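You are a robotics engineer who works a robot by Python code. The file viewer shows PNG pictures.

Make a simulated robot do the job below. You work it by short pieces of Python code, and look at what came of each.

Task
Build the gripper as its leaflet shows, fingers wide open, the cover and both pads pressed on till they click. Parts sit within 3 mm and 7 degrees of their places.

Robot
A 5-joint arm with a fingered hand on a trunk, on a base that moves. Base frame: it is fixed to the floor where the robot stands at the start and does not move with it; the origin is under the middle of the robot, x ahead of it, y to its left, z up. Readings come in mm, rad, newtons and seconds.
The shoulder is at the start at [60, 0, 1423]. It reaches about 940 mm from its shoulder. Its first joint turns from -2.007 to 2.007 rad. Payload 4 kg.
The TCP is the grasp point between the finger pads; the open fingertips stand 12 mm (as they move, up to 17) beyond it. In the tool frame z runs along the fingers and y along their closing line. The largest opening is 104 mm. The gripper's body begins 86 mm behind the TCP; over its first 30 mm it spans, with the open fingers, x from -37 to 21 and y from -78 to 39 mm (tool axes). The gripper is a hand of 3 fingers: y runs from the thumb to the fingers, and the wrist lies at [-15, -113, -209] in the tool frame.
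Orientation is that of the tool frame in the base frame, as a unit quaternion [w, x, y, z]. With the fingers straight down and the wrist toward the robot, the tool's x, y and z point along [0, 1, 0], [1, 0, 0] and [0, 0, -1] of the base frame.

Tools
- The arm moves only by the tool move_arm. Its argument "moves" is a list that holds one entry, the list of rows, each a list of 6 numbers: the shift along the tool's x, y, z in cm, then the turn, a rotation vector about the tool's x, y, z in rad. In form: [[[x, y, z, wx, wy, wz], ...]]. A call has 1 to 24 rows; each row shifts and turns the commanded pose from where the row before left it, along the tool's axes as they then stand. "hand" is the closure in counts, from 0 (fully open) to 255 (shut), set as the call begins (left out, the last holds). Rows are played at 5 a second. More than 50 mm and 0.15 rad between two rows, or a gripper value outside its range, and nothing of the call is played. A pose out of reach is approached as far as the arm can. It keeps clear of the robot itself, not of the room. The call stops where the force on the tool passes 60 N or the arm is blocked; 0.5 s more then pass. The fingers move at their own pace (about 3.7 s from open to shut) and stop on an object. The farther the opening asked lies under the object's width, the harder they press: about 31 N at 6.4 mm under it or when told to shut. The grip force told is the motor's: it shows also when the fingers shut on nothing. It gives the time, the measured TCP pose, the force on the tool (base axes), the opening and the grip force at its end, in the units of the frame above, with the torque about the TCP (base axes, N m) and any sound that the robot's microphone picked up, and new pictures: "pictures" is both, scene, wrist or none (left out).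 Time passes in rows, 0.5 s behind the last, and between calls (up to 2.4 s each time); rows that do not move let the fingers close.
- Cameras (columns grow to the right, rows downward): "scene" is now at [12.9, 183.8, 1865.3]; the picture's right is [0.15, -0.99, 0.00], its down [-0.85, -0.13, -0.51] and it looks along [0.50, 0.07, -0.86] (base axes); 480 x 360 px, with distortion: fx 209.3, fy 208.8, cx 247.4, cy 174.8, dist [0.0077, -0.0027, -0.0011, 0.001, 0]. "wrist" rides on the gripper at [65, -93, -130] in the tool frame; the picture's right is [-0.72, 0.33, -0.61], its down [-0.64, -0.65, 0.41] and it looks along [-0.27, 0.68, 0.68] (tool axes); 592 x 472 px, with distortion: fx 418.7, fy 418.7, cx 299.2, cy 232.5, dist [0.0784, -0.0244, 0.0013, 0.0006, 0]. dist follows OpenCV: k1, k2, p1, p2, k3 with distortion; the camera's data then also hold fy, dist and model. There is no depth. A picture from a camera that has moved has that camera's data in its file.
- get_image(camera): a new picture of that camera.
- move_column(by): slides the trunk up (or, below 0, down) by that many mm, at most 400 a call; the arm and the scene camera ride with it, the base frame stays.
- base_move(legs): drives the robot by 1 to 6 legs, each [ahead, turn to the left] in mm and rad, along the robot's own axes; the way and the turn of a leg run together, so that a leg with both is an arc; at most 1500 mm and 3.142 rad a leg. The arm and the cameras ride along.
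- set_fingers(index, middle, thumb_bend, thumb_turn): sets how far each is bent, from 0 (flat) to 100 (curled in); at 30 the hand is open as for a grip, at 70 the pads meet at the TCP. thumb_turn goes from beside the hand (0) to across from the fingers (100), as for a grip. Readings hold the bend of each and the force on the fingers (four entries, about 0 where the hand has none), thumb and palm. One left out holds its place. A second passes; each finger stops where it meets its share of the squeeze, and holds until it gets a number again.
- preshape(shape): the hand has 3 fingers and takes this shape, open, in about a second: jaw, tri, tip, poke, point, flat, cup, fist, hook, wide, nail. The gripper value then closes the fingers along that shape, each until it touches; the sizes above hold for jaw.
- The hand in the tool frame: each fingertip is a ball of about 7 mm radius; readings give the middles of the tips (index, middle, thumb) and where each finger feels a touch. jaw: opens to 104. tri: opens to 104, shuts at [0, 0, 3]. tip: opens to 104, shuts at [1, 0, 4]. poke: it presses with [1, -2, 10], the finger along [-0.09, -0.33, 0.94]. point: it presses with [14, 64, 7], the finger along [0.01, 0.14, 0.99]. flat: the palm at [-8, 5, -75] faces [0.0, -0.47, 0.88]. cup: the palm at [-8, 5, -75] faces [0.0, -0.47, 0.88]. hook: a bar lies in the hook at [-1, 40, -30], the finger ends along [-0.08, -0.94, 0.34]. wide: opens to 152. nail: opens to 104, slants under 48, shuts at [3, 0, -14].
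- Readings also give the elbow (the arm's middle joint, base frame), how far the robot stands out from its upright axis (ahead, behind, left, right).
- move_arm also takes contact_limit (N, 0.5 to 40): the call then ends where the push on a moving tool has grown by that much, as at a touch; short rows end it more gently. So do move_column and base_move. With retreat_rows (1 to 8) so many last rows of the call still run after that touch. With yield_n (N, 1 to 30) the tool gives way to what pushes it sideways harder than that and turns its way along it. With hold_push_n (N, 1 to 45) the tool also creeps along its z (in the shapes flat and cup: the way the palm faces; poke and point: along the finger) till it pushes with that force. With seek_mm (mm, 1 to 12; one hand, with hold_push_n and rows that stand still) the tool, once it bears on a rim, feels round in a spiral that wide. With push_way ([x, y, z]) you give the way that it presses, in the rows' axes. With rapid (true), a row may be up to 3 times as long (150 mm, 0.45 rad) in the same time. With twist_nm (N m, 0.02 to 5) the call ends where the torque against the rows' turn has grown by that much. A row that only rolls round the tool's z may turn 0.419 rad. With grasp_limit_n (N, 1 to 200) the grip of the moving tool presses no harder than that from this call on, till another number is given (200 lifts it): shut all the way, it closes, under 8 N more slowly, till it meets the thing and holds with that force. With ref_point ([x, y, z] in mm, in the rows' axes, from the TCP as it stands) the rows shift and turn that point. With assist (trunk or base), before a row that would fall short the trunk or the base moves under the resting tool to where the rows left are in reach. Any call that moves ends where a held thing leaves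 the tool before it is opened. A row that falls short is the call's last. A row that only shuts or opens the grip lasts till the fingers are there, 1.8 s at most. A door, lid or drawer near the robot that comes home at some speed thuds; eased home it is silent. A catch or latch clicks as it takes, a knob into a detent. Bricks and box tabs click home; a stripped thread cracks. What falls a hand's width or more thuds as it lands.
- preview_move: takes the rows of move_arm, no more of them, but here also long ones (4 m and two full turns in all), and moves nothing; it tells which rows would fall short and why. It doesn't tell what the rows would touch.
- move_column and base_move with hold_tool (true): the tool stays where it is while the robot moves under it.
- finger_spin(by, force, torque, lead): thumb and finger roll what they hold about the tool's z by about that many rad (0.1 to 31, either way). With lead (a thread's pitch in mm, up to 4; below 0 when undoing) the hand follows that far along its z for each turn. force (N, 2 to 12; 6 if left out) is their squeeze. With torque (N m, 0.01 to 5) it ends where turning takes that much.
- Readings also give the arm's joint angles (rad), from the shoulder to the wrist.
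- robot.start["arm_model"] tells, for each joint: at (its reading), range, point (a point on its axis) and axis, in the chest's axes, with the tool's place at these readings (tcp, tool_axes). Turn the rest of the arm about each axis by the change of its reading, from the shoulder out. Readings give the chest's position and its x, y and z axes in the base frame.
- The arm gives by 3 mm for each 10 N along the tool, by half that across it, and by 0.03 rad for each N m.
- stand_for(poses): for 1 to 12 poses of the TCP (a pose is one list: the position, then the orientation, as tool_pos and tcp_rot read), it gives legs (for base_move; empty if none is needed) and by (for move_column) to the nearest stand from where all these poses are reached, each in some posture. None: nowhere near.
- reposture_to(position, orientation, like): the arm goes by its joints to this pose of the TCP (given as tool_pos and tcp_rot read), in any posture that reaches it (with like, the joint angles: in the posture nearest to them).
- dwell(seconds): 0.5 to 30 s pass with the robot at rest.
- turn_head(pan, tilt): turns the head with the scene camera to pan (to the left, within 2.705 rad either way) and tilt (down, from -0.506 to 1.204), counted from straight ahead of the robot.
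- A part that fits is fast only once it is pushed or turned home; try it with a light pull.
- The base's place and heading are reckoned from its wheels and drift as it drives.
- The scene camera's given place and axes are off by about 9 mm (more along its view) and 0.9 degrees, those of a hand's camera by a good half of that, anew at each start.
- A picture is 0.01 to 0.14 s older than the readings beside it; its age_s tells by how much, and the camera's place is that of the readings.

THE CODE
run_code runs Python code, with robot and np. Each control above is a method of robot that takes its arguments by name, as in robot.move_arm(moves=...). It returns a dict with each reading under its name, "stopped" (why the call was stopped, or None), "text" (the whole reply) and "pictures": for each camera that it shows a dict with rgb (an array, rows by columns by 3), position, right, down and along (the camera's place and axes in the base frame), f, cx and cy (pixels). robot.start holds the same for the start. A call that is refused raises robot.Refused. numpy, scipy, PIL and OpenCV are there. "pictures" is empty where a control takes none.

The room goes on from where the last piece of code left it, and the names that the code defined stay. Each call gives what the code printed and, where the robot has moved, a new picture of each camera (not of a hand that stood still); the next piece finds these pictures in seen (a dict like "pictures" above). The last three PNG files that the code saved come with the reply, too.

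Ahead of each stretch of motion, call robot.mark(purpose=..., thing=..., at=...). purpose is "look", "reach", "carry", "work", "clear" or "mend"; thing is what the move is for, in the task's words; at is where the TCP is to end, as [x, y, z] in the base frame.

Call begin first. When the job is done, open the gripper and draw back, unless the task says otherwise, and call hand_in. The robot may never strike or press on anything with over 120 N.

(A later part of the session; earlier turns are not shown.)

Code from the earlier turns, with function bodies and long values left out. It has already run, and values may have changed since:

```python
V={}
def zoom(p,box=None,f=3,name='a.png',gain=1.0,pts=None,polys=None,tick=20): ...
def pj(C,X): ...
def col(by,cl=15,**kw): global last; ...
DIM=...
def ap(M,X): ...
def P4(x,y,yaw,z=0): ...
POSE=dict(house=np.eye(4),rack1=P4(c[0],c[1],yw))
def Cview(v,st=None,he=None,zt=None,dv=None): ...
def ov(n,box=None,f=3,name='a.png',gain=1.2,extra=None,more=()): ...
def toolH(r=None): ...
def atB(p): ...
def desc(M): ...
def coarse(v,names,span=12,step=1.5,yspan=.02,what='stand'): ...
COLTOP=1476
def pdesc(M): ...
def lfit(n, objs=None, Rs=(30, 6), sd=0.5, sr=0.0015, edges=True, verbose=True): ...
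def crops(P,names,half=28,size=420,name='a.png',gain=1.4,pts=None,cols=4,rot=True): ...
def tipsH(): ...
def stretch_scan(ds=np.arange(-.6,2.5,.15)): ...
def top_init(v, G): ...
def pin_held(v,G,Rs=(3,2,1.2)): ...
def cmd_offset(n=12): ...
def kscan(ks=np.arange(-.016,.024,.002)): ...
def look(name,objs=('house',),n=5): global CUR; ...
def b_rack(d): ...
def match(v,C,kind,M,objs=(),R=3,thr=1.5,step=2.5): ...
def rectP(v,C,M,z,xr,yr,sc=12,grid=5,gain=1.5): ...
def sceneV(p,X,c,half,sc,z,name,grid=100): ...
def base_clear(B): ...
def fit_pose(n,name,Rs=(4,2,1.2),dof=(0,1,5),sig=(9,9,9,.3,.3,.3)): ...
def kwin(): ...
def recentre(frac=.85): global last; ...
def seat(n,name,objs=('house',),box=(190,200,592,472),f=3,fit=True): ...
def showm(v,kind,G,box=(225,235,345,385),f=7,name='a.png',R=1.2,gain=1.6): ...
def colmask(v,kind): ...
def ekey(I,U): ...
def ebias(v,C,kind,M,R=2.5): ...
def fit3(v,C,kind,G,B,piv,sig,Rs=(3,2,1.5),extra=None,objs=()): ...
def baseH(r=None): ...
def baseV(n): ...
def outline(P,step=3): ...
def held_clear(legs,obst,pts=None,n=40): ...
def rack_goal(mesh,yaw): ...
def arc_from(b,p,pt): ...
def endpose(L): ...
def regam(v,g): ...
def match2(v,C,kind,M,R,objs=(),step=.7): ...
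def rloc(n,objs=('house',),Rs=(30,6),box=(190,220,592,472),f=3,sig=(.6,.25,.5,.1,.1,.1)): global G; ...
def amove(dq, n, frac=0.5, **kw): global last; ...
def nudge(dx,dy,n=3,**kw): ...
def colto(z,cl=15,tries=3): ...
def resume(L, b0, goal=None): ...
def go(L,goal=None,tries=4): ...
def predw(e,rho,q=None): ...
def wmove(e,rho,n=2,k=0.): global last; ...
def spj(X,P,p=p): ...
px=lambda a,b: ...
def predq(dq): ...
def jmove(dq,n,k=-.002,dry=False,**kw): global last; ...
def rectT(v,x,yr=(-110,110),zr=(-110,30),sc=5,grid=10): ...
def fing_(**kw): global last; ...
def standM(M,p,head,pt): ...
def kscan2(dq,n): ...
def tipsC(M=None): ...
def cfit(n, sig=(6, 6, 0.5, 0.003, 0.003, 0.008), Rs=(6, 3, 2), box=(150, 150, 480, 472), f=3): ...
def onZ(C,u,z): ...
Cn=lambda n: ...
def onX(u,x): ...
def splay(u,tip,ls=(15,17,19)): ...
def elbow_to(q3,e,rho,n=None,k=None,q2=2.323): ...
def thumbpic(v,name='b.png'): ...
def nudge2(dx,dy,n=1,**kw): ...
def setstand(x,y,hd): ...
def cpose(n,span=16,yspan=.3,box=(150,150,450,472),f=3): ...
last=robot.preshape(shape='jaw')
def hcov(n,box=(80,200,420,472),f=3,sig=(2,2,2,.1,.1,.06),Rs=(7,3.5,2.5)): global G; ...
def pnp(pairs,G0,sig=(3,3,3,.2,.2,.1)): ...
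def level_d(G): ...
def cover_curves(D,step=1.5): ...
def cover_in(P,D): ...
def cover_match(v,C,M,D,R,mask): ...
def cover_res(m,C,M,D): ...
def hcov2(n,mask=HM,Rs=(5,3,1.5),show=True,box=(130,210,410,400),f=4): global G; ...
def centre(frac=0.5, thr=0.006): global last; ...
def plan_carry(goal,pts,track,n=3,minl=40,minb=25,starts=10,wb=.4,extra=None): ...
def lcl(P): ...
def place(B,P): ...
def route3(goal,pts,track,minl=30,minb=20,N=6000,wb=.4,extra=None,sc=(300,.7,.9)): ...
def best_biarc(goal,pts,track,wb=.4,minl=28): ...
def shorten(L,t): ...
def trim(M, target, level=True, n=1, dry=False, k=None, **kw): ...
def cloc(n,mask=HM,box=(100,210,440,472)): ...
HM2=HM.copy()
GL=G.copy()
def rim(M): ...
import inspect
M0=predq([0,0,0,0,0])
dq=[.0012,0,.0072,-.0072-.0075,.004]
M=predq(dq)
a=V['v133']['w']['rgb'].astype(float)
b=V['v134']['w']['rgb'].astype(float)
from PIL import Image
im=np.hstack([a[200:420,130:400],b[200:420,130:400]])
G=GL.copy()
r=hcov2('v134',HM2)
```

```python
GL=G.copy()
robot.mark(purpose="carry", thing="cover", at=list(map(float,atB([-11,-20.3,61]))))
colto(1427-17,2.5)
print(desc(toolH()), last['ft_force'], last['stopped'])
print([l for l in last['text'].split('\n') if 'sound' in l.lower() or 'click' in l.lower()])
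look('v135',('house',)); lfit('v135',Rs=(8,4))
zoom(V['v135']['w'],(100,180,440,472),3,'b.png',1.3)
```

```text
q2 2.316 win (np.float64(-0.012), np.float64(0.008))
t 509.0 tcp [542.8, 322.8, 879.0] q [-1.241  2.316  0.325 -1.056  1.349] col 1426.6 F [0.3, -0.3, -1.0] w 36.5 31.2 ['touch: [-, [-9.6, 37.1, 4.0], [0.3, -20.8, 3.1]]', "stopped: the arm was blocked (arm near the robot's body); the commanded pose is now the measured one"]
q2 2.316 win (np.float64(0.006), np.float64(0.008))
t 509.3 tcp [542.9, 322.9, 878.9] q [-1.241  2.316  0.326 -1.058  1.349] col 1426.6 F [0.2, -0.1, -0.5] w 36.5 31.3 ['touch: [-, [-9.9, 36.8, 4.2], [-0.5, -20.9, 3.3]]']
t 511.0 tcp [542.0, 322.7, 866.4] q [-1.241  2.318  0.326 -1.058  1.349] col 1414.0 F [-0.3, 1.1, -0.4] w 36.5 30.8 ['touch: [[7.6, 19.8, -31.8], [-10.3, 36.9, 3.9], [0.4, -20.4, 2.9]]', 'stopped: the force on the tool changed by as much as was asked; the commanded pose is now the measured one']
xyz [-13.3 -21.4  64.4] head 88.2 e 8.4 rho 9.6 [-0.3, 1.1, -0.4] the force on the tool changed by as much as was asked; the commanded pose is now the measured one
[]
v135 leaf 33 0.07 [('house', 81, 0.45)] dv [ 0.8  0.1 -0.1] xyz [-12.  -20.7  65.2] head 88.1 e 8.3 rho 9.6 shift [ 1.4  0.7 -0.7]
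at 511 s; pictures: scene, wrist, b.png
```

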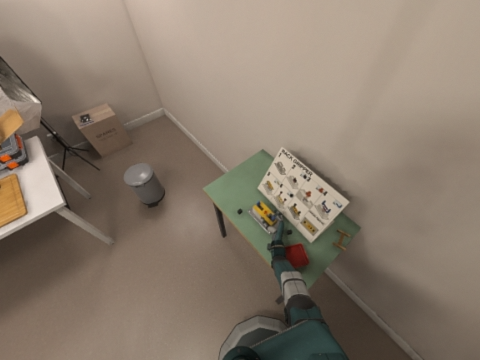

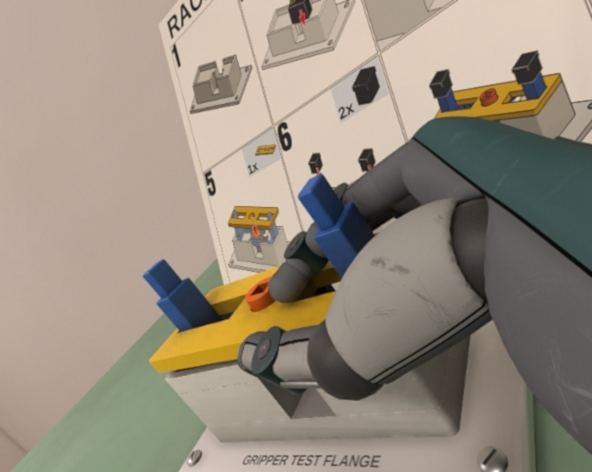

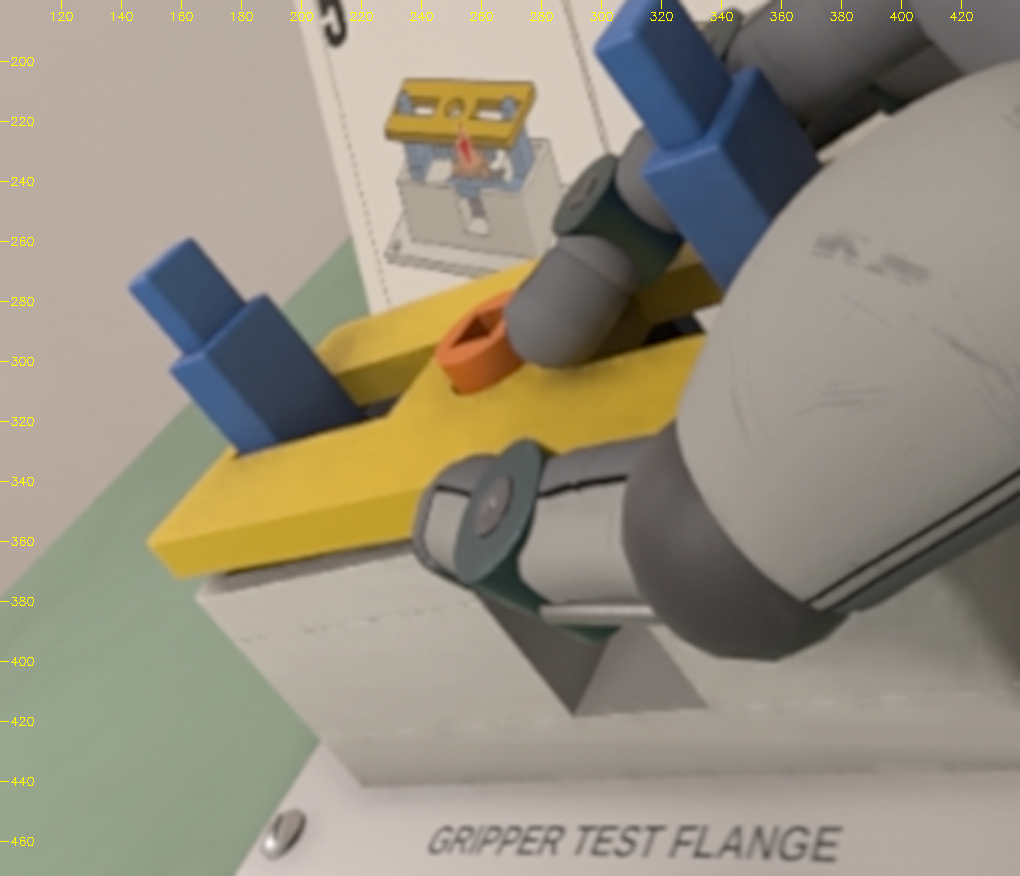

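```python
r=hcov2('v135',HM2); print(pdesc(r))
print([l for l in last['text'].split('\n') if l.startswith(('finger','touch','bend','wrist_t','ft_'))])
print(np.round(ap(toolH(),np.array([[7.6,19.8,-31.8]])),1))
print(POSE.keys(), DIM.keys())
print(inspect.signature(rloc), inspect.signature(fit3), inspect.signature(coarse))
```

```text
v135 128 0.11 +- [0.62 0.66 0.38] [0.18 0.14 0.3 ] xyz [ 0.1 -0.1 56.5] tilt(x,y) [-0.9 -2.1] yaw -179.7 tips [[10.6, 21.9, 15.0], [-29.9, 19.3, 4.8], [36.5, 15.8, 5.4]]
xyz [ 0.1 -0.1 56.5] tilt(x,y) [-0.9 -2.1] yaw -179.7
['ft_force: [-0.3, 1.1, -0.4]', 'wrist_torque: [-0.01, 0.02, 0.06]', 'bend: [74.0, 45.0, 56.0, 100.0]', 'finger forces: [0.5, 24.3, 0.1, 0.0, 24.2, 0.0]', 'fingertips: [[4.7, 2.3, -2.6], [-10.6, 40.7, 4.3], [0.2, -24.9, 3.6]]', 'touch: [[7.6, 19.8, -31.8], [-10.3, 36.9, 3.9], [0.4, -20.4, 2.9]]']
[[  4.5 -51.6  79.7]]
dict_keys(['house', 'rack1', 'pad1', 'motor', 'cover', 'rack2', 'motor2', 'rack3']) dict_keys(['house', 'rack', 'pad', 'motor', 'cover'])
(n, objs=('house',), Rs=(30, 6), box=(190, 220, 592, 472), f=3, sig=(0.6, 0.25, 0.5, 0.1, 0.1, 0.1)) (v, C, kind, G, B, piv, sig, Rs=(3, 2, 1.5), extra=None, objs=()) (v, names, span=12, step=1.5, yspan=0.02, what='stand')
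at 511 s; pictures: a.png
```

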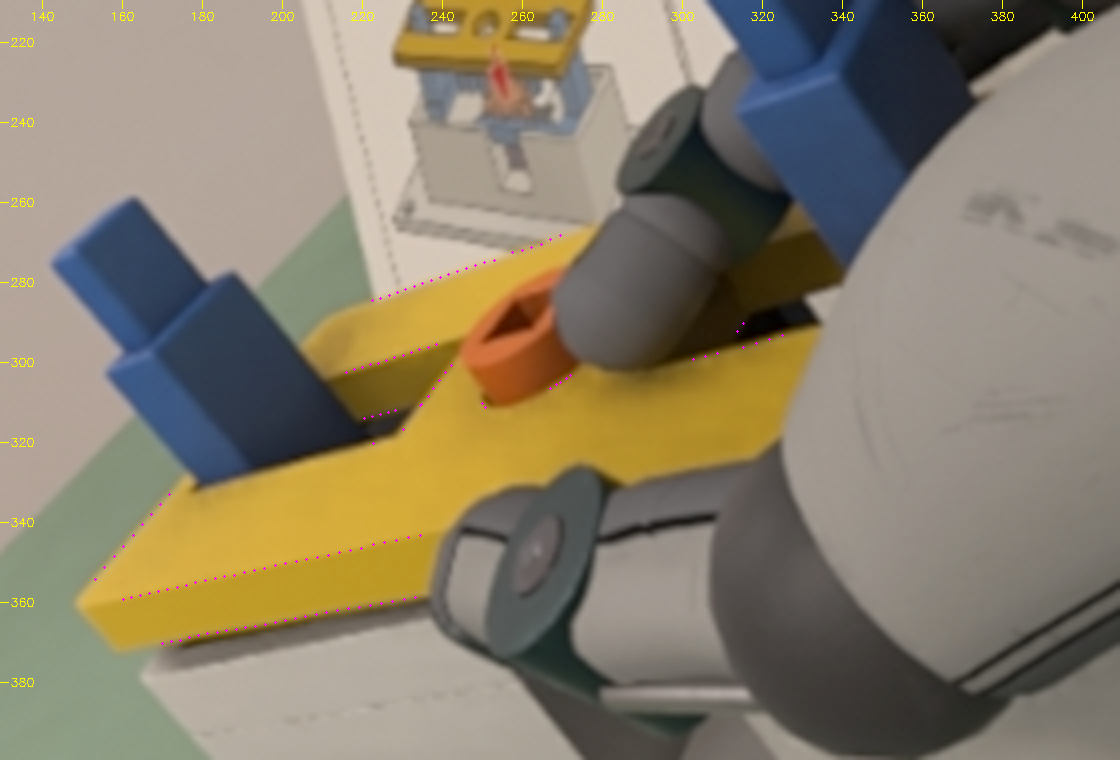

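```python
print(POSE, DIM)
C=Cview(V['v135']); print(C if not isinstance(C,dict) else C.keys())
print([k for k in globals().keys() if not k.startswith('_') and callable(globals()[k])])
```

```text
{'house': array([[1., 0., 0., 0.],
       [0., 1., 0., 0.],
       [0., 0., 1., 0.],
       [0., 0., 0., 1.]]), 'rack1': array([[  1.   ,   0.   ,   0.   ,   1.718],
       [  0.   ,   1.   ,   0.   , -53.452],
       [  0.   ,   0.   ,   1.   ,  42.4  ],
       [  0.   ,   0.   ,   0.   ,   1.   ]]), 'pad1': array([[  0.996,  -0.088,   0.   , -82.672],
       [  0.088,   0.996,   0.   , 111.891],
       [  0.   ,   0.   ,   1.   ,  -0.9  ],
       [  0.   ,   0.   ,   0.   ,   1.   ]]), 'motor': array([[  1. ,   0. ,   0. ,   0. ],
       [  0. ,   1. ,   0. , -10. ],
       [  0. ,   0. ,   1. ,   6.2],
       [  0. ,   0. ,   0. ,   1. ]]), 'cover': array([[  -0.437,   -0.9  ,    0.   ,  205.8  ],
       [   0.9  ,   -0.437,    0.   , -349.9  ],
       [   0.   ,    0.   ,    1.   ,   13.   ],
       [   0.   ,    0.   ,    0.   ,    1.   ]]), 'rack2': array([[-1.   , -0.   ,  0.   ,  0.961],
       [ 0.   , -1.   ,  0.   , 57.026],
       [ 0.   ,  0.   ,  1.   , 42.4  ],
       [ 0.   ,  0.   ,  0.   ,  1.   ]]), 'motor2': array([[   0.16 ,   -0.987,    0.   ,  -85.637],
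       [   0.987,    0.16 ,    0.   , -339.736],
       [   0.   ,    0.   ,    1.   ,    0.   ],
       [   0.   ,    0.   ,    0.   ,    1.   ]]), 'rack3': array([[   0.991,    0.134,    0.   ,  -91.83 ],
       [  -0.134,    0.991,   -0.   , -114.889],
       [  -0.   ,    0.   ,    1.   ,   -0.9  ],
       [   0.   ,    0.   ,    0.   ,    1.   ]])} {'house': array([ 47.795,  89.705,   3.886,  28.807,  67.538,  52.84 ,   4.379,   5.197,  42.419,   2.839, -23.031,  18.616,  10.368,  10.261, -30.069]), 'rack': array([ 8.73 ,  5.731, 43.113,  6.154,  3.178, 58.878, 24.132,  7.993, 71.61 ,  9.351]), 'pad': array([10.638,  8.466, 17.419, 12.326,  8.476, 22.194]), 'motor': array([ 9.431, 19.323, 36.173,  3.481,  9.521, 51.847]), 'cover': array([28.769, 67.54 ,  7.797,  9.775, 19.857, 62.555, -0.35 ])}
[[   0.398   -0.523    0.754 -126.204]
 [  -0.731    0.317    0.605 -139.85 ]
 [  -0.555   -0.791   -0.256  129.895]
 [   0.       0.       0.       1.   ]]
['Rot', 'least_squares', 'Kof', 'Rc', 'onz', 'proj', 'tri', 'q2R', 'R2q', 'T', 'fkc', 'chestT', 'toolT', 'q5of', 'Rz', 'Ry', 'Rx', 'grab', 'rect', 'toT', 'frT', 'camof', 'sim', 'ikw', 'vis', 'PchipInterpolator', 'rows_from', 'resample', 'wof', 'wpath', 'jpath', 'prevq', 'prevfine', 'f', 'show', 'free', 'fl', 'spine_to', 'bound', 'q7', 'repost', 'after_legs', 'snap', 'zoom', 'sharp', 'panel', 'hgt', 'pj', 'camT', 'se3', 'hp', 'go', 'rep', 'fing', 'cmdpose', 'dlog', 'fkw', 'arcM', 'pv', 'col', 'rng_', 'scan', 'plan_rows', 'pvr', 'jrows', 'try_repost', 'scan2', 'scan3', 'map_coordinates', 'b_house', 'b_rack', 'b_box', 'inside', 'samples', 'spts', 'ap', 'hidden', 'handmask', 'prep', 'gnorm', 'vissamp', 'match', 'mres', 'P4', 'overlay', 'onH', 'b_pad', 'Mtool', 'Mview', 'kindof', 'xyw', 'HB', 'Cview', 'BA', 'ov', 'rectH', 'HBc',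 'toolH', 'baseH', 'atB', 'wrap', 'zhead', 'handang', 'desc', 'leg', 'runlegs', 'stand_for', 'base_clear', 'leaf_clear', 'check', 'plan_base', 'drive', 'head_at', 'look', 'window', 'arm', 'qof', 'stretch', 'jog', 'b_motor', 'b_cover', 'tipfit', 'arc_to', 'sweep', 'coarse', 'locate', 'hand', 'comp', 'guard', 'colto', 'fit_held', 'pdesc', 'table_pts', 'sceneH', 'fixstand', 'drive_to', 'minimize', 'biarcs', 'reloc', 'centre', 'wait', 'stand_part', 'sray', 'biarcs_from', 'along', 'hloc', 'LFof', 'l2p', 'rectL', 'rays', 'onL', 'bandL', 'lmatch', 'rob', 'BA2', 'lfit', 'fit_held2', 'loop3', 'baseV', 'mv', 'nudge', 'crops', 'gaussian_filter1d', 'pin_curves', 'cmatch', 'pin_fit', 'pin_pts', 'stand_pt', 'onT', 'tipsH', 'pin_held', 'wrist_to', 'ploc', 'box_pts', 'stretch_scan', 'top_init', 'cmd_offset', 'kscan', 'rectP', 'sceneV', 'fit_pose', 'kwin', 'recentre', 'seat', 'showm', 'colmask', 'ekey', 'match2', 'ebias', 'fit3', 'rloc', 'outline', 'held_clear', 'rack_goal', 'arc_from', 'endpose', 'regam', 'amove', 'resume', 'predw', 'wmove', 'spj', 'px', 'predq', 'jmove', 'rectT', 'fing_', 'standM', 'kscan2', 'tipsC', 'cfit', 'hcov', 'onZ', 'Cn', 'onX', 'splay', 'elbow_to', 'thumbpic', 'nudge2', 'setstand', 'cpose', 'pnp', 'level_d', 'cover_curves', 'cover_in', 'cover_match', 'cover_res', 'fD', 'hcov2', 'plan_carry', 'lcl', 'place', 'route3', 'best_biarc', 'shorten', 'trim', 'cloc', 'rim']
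at 511 s; pictures: none, as the robot has not moved
```

```python
sv={k:POSE[k].copy() for k in ('rack1','rack2')}
for n in ('v134','v135'):
    for k in ('rack1','rack2'):
        POSE[k]=sv[k].copy()
    try:
        ov(n,(100,170,400,400),3,'a.png' if n=='v134' else 'b.png',1.3,more=('rack1','rack2'))
    except Exception as e: print('ov',e)
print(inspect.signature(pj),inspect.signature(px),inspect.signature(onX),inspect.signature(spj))
```

```text
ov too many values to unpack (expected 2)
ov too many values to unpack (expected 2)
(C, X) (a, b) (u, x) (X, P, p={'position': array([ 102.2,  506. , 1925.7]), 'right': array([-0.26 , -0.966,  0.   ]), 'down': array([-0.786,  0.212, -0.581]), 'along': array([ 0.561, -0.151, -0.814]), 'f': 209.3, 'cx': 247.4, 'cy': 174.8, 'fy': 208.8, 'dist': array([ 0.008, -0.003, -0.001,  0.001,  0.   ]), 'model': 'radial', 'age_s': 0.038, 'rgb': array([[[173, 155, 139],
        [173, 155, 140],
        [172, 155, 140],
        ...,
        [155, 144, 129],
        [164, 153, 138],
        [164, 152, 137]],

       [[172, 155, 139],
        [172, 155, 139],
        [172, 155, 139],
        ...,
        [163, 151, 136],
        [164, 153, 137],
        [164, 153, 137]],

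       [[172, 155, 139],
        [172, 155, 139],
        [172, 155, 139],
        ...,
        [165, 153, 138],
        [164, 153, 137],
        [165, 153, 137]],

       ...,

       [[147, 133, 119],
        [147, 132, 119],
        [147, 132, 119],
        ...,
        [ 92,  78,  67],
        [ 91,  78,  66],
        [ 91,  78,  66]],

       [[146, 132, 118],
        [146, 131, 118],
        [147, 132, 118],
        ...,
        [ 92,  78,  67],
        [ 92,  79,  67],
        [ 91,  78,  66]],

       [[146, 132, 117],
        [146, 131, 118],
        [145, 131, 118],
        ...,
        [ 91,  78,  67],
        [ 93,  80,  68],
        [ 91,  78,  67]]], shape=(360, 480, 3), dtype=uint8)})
at 511 s; pictures: none, as the robot has not moved
```

```python
def boxlines(c,hx,hy,z0,z1):
    P=np.array([[c[0]+sx*hx,c[1]+sy*hy] for sx,sy in ((-1,-1),(1,-1),(1,1),(-1,1),(-1,-1))])
    Ls=[np.c_[P,np.full(5,z1)],np.c_[P,np.full(5,z0)]]
    for p in P[:4]: Ls.append(np.array([[*p,z0],[*p,z1]]))
    return Ls
from PIL import ImageDraw
def drawl(n,Ls,box,f,name,gain=1.3,colr=(255,0,255)):
    v=V[n]; C=Cview(v)
    im=Image.fromarray(np.clip(v['w']['rgb'].astype(float)*gain,0,255).astype(np.uint8)).crop(box)
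    im=im.resize((im.width*f,im.height*f),Image.BICUBIC); d=ImageDraw.Draw(im)
    for L in Ls:
        u=pj(C,L); u=u[0] if isinstance(u,tuple) else u
        d.line([((a+.5-box[0])*f,(b+.5-box[1])*f) for a,b in u[:,:2]],fill=colr,width=1)
    im.save(name)
def postlines(c): return boxlines(c,8.73,5.73,60.6,85.5)+boxlines(c,6.15,3.18,85.5,101.3)
for n,nm in (('v134','a.png'),('v135','b.png')):
    drawl(n,postlines((0,-55.2))+postlines((0,55.2)),(120,165,400,350),4,nm)
```

```text
at 511 s; pictures: a.png, b.png
```

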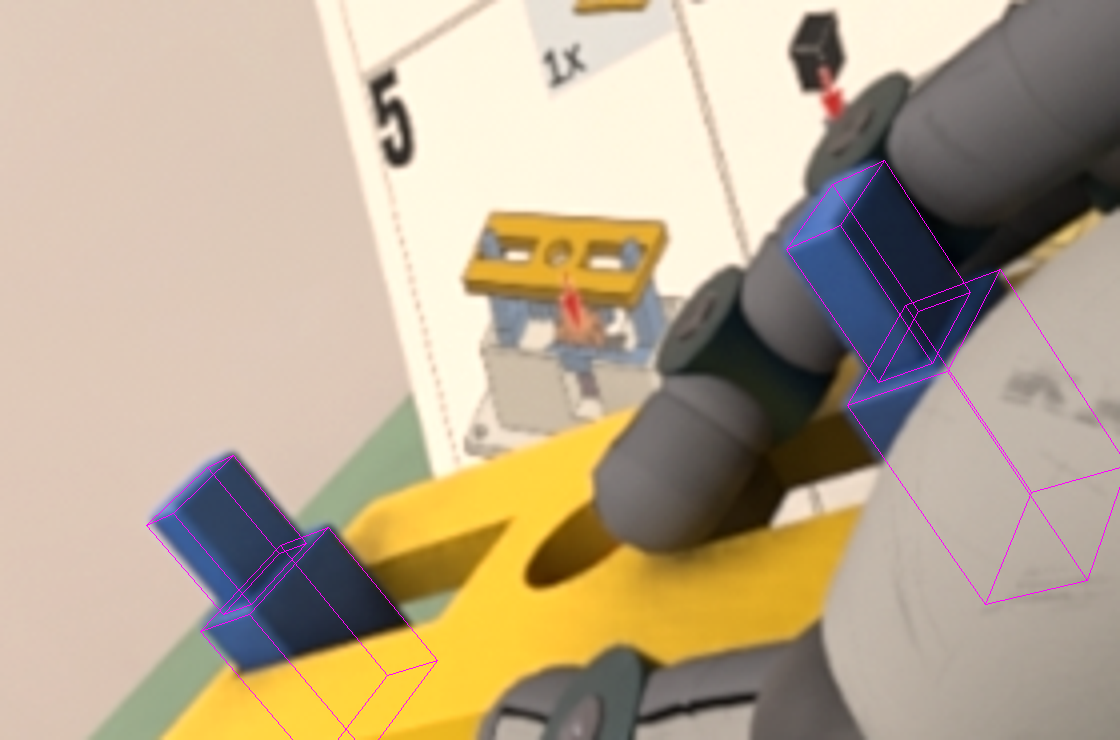

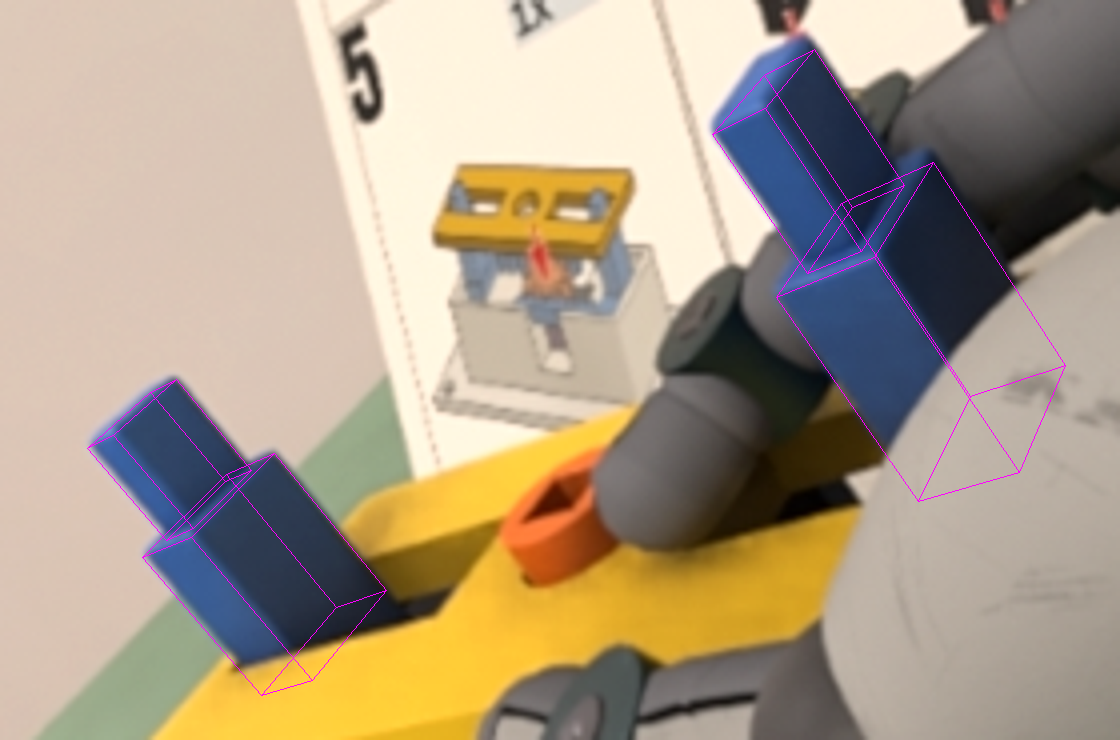

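```python
def snd(): print([l for l in last['text'].split('\n') if any(w in l.lower() for w in ('sound','click','heard','micro','thud'))])
def fi(): print([l for l in last['text'].split('\n') if l.startswith(('finger','touch','bend','wrist_t','ft_'))])
robot.mark(purpose="work", thing="cover", at=list(map(float,atB([-12,-20.7,60]))))
col(-10,10)
print(desc(toolH())); snd(); fi()
look('v136',('house',)); lfit('v136',Rs=(8,4))
r=hcov2('v136',HM2)
drawl('v136',postlines((0,-55.2))+postlines((0,55.2)),(120,155,400,400),4,'b.png')
```

```text
t 512.3 tcp [541.7, 324.3, 862.6] q [-1.241  2.309  0.335 -1.07   1.349] col 1405.9 F [0.6, 0.8, 2.4] w 36.6 30.4 ['touch: [[0.4, 0.8, -0.6], [-9.4, 37.6, 4.2], [0.8, -20.0, 2.5]]', 'heard: snap', 'stopped: the force on the tool changed by as much as was asked; the commanded pose is now the measured one']
xyz [-11.8 -18.6  61.2] head 88.1 e 7.9 rho 10.0
['heard: snap']
['ft_force: [0.6, 0.8, 2.4]', 'wrist_torque: [0.0, -0.02, 0.04]', 'bend: [74.0, 45.0, 56.0, 100.0]', 'finger forces: [1.0, 24.6, 0.1, 0.0, 24.1, 0.0]', 'fingertips: [[4.7, 2.3, -2.6], [-10.4, 39.7, 3.6], [1.0, -25.1, 2.8]]', 'touch: [[0.4, 0.8, -0.6], [-9.4, 37.6, 4.2], [0.8, -20.0, 2.5]]']
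v136 leaf 35 0.06 [('house', 50, 0.62)] dv [ 0.1  0.  -0. ] xyz [-11.  -19.1  61.3] head 88.1 e 7.8 rho 10.0 shift [ 0.8 -0.4  1.7]
v136 113 0.07 +- [0.69 0.74 0.38] [0.18 0.15 0.33] xyz [-0.5 -0.5 53.9] tilt(x,y) [-0.1 -0.1] yaw 179.8 tips [[9.0, 20.5, 12.8], [-30.6, 17.6, 3.6], [35.1, 14.9, 3.7]]
at 512 s; pictures: scene, wrist, a.png, b.png
```

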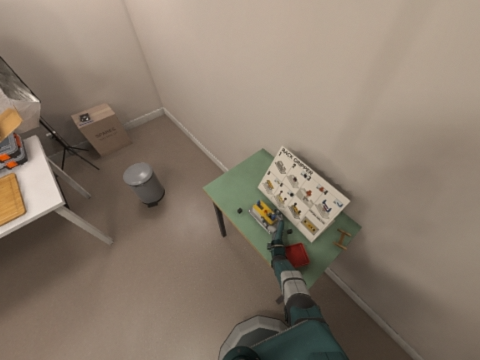

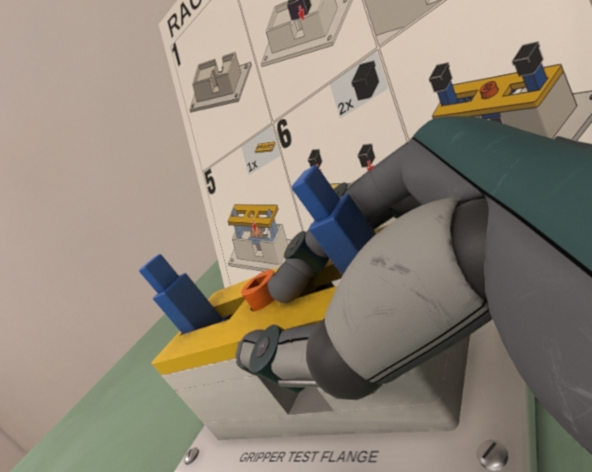

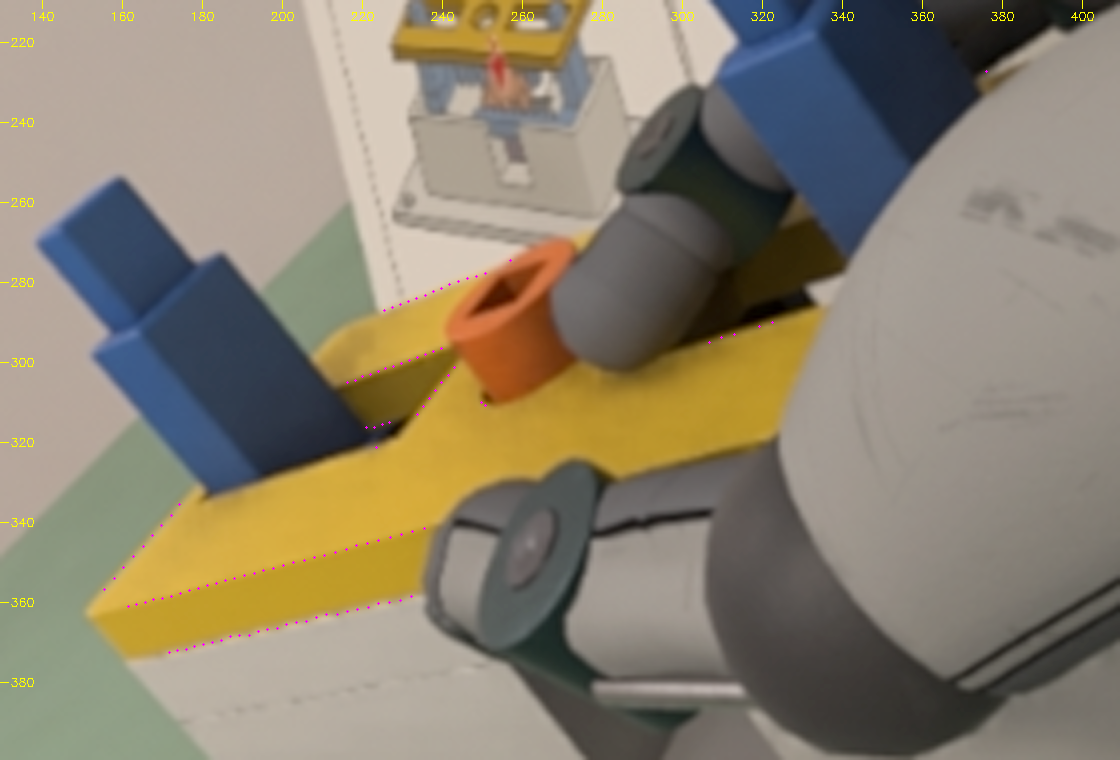

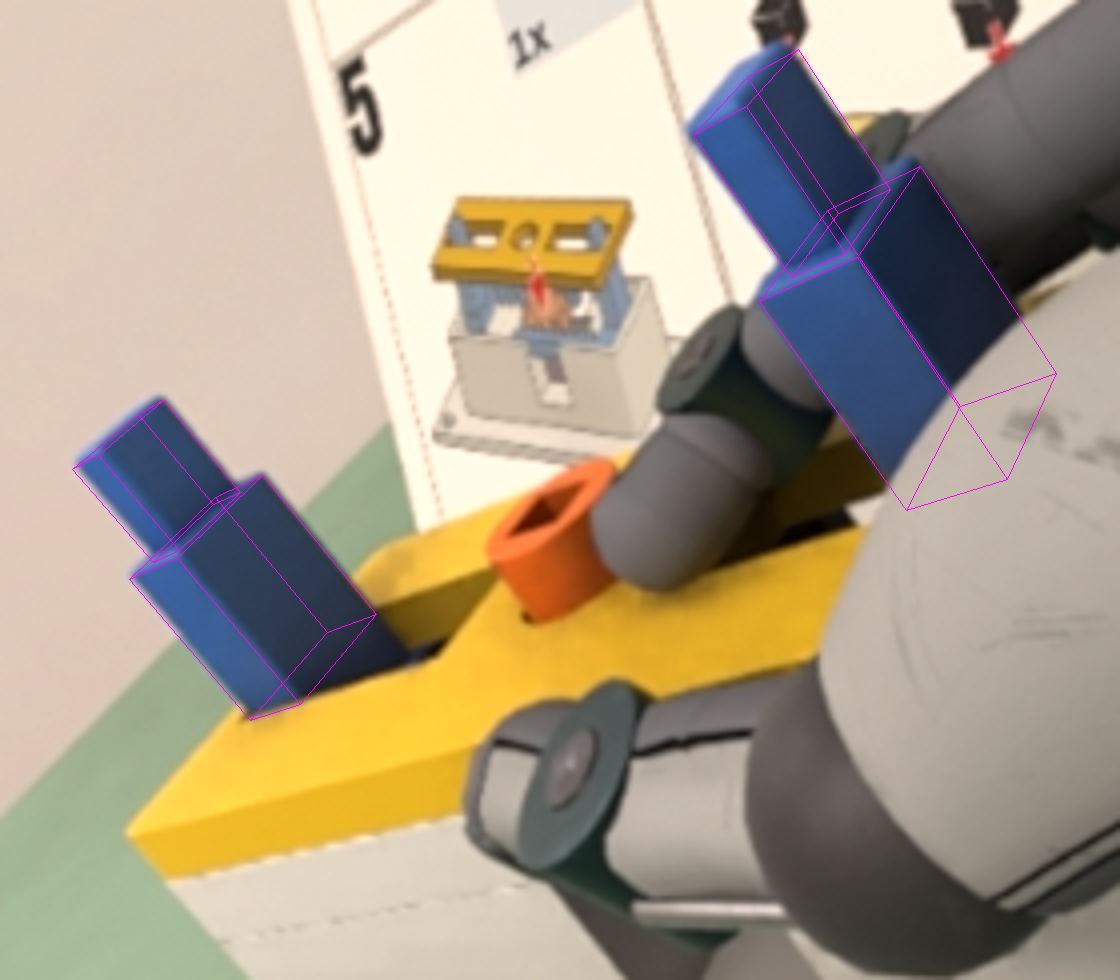

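```python
robot.mark(purpose="work", thing="cover", at=list(map(float,atB([-11,-19,63]))))
col(8,7)
print(desc(toolH())); snd(); fi()
look('v137',('house',)); lfit('v137',Rs=(8,4))
r=hcov2('v137',HM2)
```

```text
t 513.6 tcp [541.6, 325.0, 865.9] q [-1.243  2.313  0.328 -1.058  1.353] col 1412.7 F [0.1, 1.0, -4.8] w 36.6 31.3 ['touch: [-, [-10.6, 37.3, 3.8], [-2.4, -21.1, 3.2]]', 'stopped: the force on the tool changed by as much as was asked; the commanded pose is now the measured one']
xyz [-10.1 -17.7  65.1] head 88.3 e 8.2 rho 9.5
[]
['ft_force: [0.1, 1.0, -4.8]', 'wrist_torque: [-0.06, 0.08, -0.03]', 'bend: [74.0, 45.0, 57.0, 100.0]', 'finger forces: [0.2, 24.9, 0.1, 0.1, 24.3, 0.1]', 'fingertips: [[4.7, 2.3, -2.6], [-12.5, 40.5, 4.3], [-1.0, -23.9, 2.8]]', 'touch: [-, [-10.6, 37.3, 3.8], [-2.4, -21.1, 3.2]]']
v137 leaf 35 0.06 [('house', 53, 0.44)] dv [-1.  -0.2  0.1] xyz [-11.4 -18.9  64.1] head 88.2 e 8.2 rho 9.4 shift [-1.2 -1.2 -2.2]
v137 120 0.06 +- [0.62 0.63 0.35] [0.17 0.16 0.31] xyz [-0.7 -0.8 54. ] tilt(x,y) [-0.1 -0.1] yaw 179.9 tips [[9.2, 20.0, 15.4], [-31.5, 16.9, 3.8], [33.8, 14.8, 4.9]]
at 514 s; pictures: scene, wrist, a.png
```

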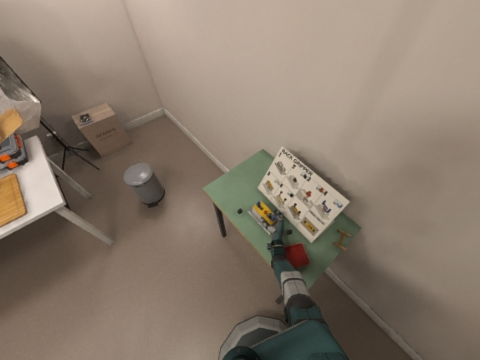

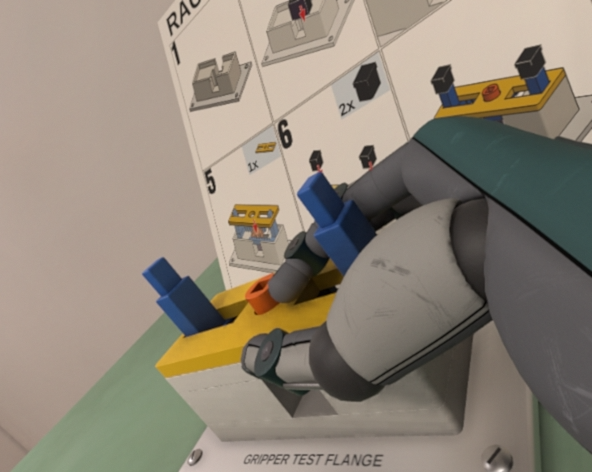

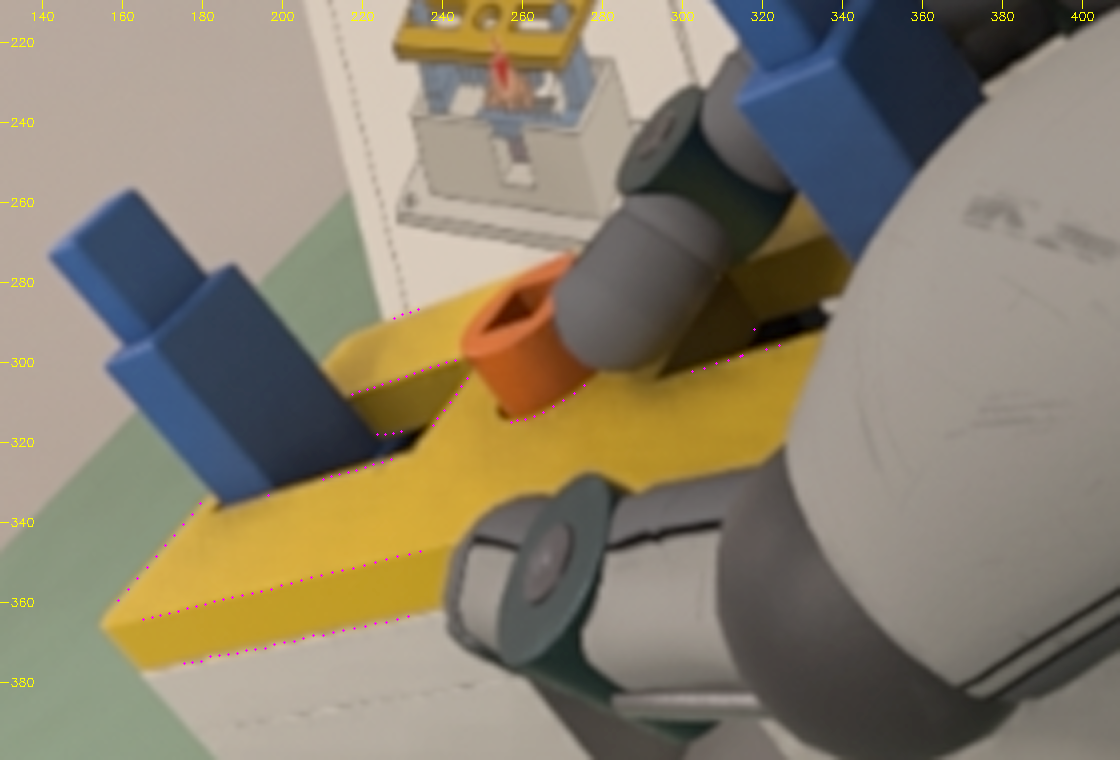

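```python
robot.mark(purpose="clear", thing="cover", at=list(map(float,atB([-11,-19,128]))))
fing_(middle=34,thumb_bend=38)
print(desc(toolH())); fi()
```

```text
t 514.8 tcp [541.1, 323.9, 865.7] q [-1.243  2.313  0.33  -1.059  1.351] col 1412.9 F [-0.2, 0.5, 0.2] w 37.2 0.9 ['mean force: [0.32, 0.57, -0.93]', 'touch: [[7.5, 19.4, -32.9], -, -]']
   [[4.7, 2.3, -2.6], [-11.6, 53.3, 4.5], [-8.7, -48.2, 1.7]] [74.0, 34.0, 39.0, 100.0] [0.8, 0.1, 0.1, 0.1, 0.0, 0.0]
xyz [-12.2 -19.7  65. ] head 88.2 e 8.3 rho 9.5
['ft_force: [-0.2, 0.5, 0.2]', 'wrist_torque: [-0.03, -0.02, 0.03]', 'bend: [74.0, 34.0, 39.0, 100.0]', 'finger forces: [0.8, 0.1, 0.1, 0.1, 0.0, 0.0]', 'fingertips: [[4.7, 2.3, -2.6], [-11.6, 53.3, 4.5], [-8.7, -48.2, 1.7]]', 'touch: [[7.5, 19.4, -32.9], -, -]']
at 515 s; pictures: scene, wrist
```

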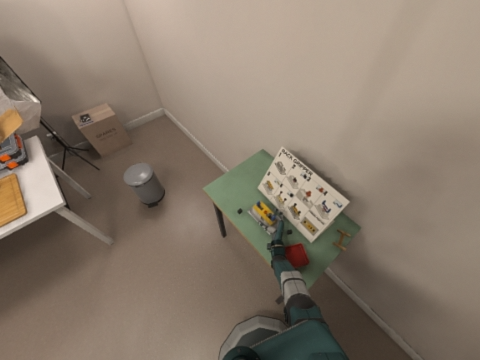

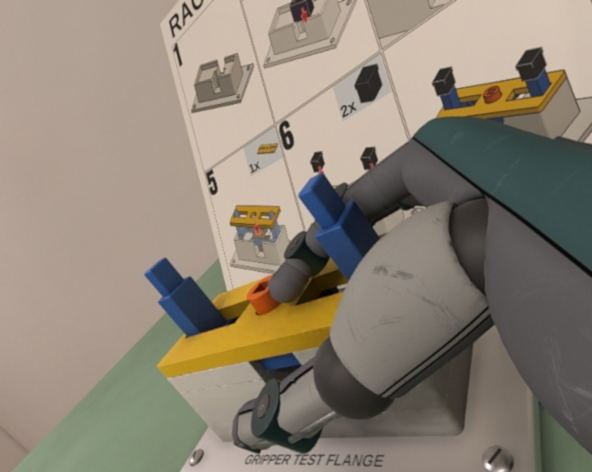

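```python
colto(COLTOP,5)
print(desc(toolH())); fi()
look('v138',('house',)); lfit('v138',Rs=(12,4))
drawl('v138',postlines((0,-55.2))+postlines((0,55.2)),(150,250,480,472),3,'b.png')
```

```text
q2 2.313 win (np.float64(0.0), np.float64(0.016))
t 515.0 tcp [541.1, 323.8, 865.7] q [-1.243  2.313  0.33  -1.059  1.351] col 1412.9 F [0.7, 0.6, 1.8] w 36.9 0.8 ['touch: [[7.4, 20.0, -32.8], -, -]']
t 519.6 tcp [541.9, 324.5, 927.3] q [-1.243  2.325  0.307 -1.049  1.351] col 1474.1 F [-0.4, 0.0, 0.0] w 37.5 0.1 ["stopped: the arm was blocked (arm near the robot's body); the commanded pose is now the measured one"]
q2 2.325 win (np.float64(0.002), np.float64(0.01))
t 520.2 tcp [541.9, 324.7, 927.5] q [-1.243  2.32   0.314 -1.052  1.351] col 1473.6 F [-0.2, -0.1, 1.3] w 37.5 0.0 []
t 520.8 tcp [540.9, 324.9, 929.3] q [-1.243  2.32   0.316 -1.052  1.351] col 1475.5 F [-0.3, -0.3, 1.5] w 37.5 0.0 []
xyz [-12.6 -19.4 127.5] head 88.2 e 8.3 rho 9.6
['ft_force: [-0.3, -0.3, 1.5]', 'wrist_torque: [-0.02, -0.02, -0.04]', 'bend: [74.0, 34.0, 40.0, 100.0]', 'finger forces: [0.1, 0.0, 0.0, 0.0, 0.0, 0.0]', 'fingertips: [[4.7, 2.3, -2.6], [-11.7, 53.6, 4.3], [-8.9, -47.6, 1.7]]']
v138 leaf 21 0.05 [('house', 89, 0.5)] dv [ 0.4  0.1 -0.1] xyz [-11.8 -18.8 127.9] head 88.3 e 8.2 rho 9.6 shift [0.8 0.6 2.1]
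at 521 s; pictures: scene, wrist, b.png
```

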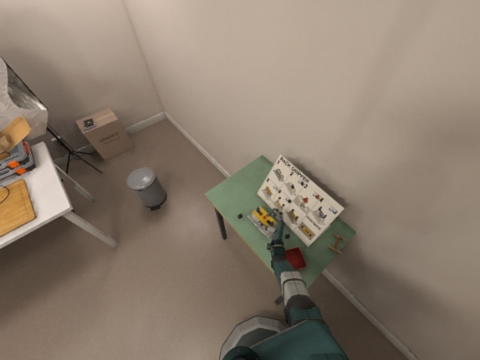

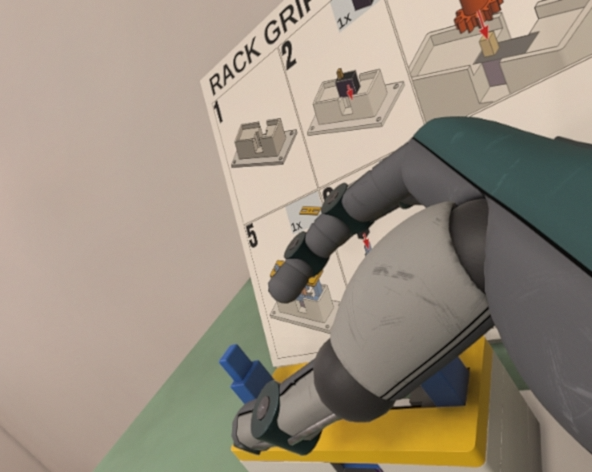

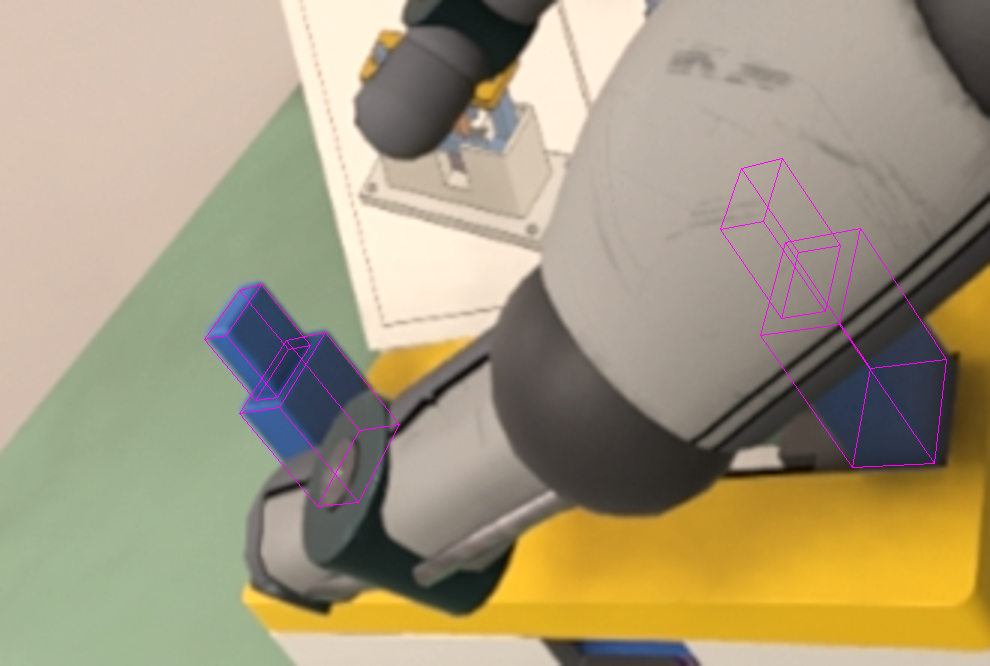

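```python
POSE['cover']=P4(0,0,53.0,0) if len(inspect.signature(P4).parameters)>=4 else POSE['cover']
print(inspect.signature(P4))
P2=np.array([[35,-141,11.]])
vis_=[]
for n,v in V.items():
    try:
        C=Cview(v); u=pj(C,P2); u=u[0] if isinstance(u,tuple) else u
        d=(np.linalg.inv(C)@np.r_[P2[0],1])[2]
        if d>50 and 10<u[0,0]<582 and 10<u[0,1]<462: vis_.append((n,int(d),u[0,:2].round().astype(int).tolist()))
    except Exception as e: pass
print(vis_)
```

```text
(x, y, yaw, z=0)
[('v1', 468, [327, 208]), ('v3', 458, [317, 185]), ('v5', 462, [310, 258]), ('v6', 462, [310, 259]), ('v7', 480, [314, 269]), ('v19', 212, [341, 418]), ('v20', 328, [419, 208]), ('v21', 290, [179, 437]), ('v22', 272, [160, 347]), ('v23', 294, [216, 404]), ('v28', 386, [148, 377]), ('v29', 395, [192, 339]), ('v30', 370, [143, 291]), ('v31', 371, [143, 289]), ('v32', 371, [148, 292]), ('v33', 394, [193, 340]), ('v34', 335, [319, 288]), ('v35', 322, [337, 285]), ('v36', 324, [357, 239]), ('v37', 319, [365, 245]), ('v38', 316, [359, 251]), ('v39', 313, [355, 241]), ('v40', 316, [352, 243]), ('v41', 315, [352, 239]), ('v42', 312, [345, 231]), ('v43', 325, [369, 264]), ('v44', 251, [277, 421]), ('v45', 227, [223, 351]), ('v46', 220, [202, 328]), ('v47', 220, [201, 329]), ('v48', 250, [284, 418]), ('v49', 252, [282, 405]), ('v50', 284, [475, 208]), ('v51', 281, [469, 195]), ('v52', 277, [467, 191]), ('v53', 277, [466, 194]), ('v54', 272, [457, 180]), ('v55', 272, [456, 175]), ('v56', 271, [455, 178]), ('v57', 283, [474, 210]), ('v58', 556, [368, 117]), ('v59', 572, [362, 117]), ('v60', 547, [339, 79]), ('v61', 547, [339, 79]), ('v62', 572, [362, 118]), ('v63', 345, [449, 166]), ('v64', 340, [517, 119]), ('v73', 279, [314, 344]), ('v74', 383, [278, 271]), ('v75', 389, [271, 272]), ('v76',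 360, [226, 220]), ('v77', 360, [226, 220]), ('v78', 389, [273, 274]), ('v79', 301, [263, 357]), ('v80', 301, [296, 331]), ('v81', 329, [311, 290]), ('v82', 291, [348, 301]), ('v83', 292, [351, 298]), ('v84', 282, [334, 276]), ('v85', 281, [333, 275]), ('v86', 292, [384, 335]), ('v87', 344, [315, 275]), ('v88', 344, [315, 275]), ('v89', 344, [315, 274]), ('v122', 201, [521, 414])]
at 521 s; pictures: none, as the robot has not moved
```

```python
crops(P2[0],['v19','v21','v22','v23','v44','v45','v46','v73','v79','v85','v88','v122'],half=38,size=380,name='a.png',gain=2.0)
```

```text
at 521 s; pictures: a.png
```

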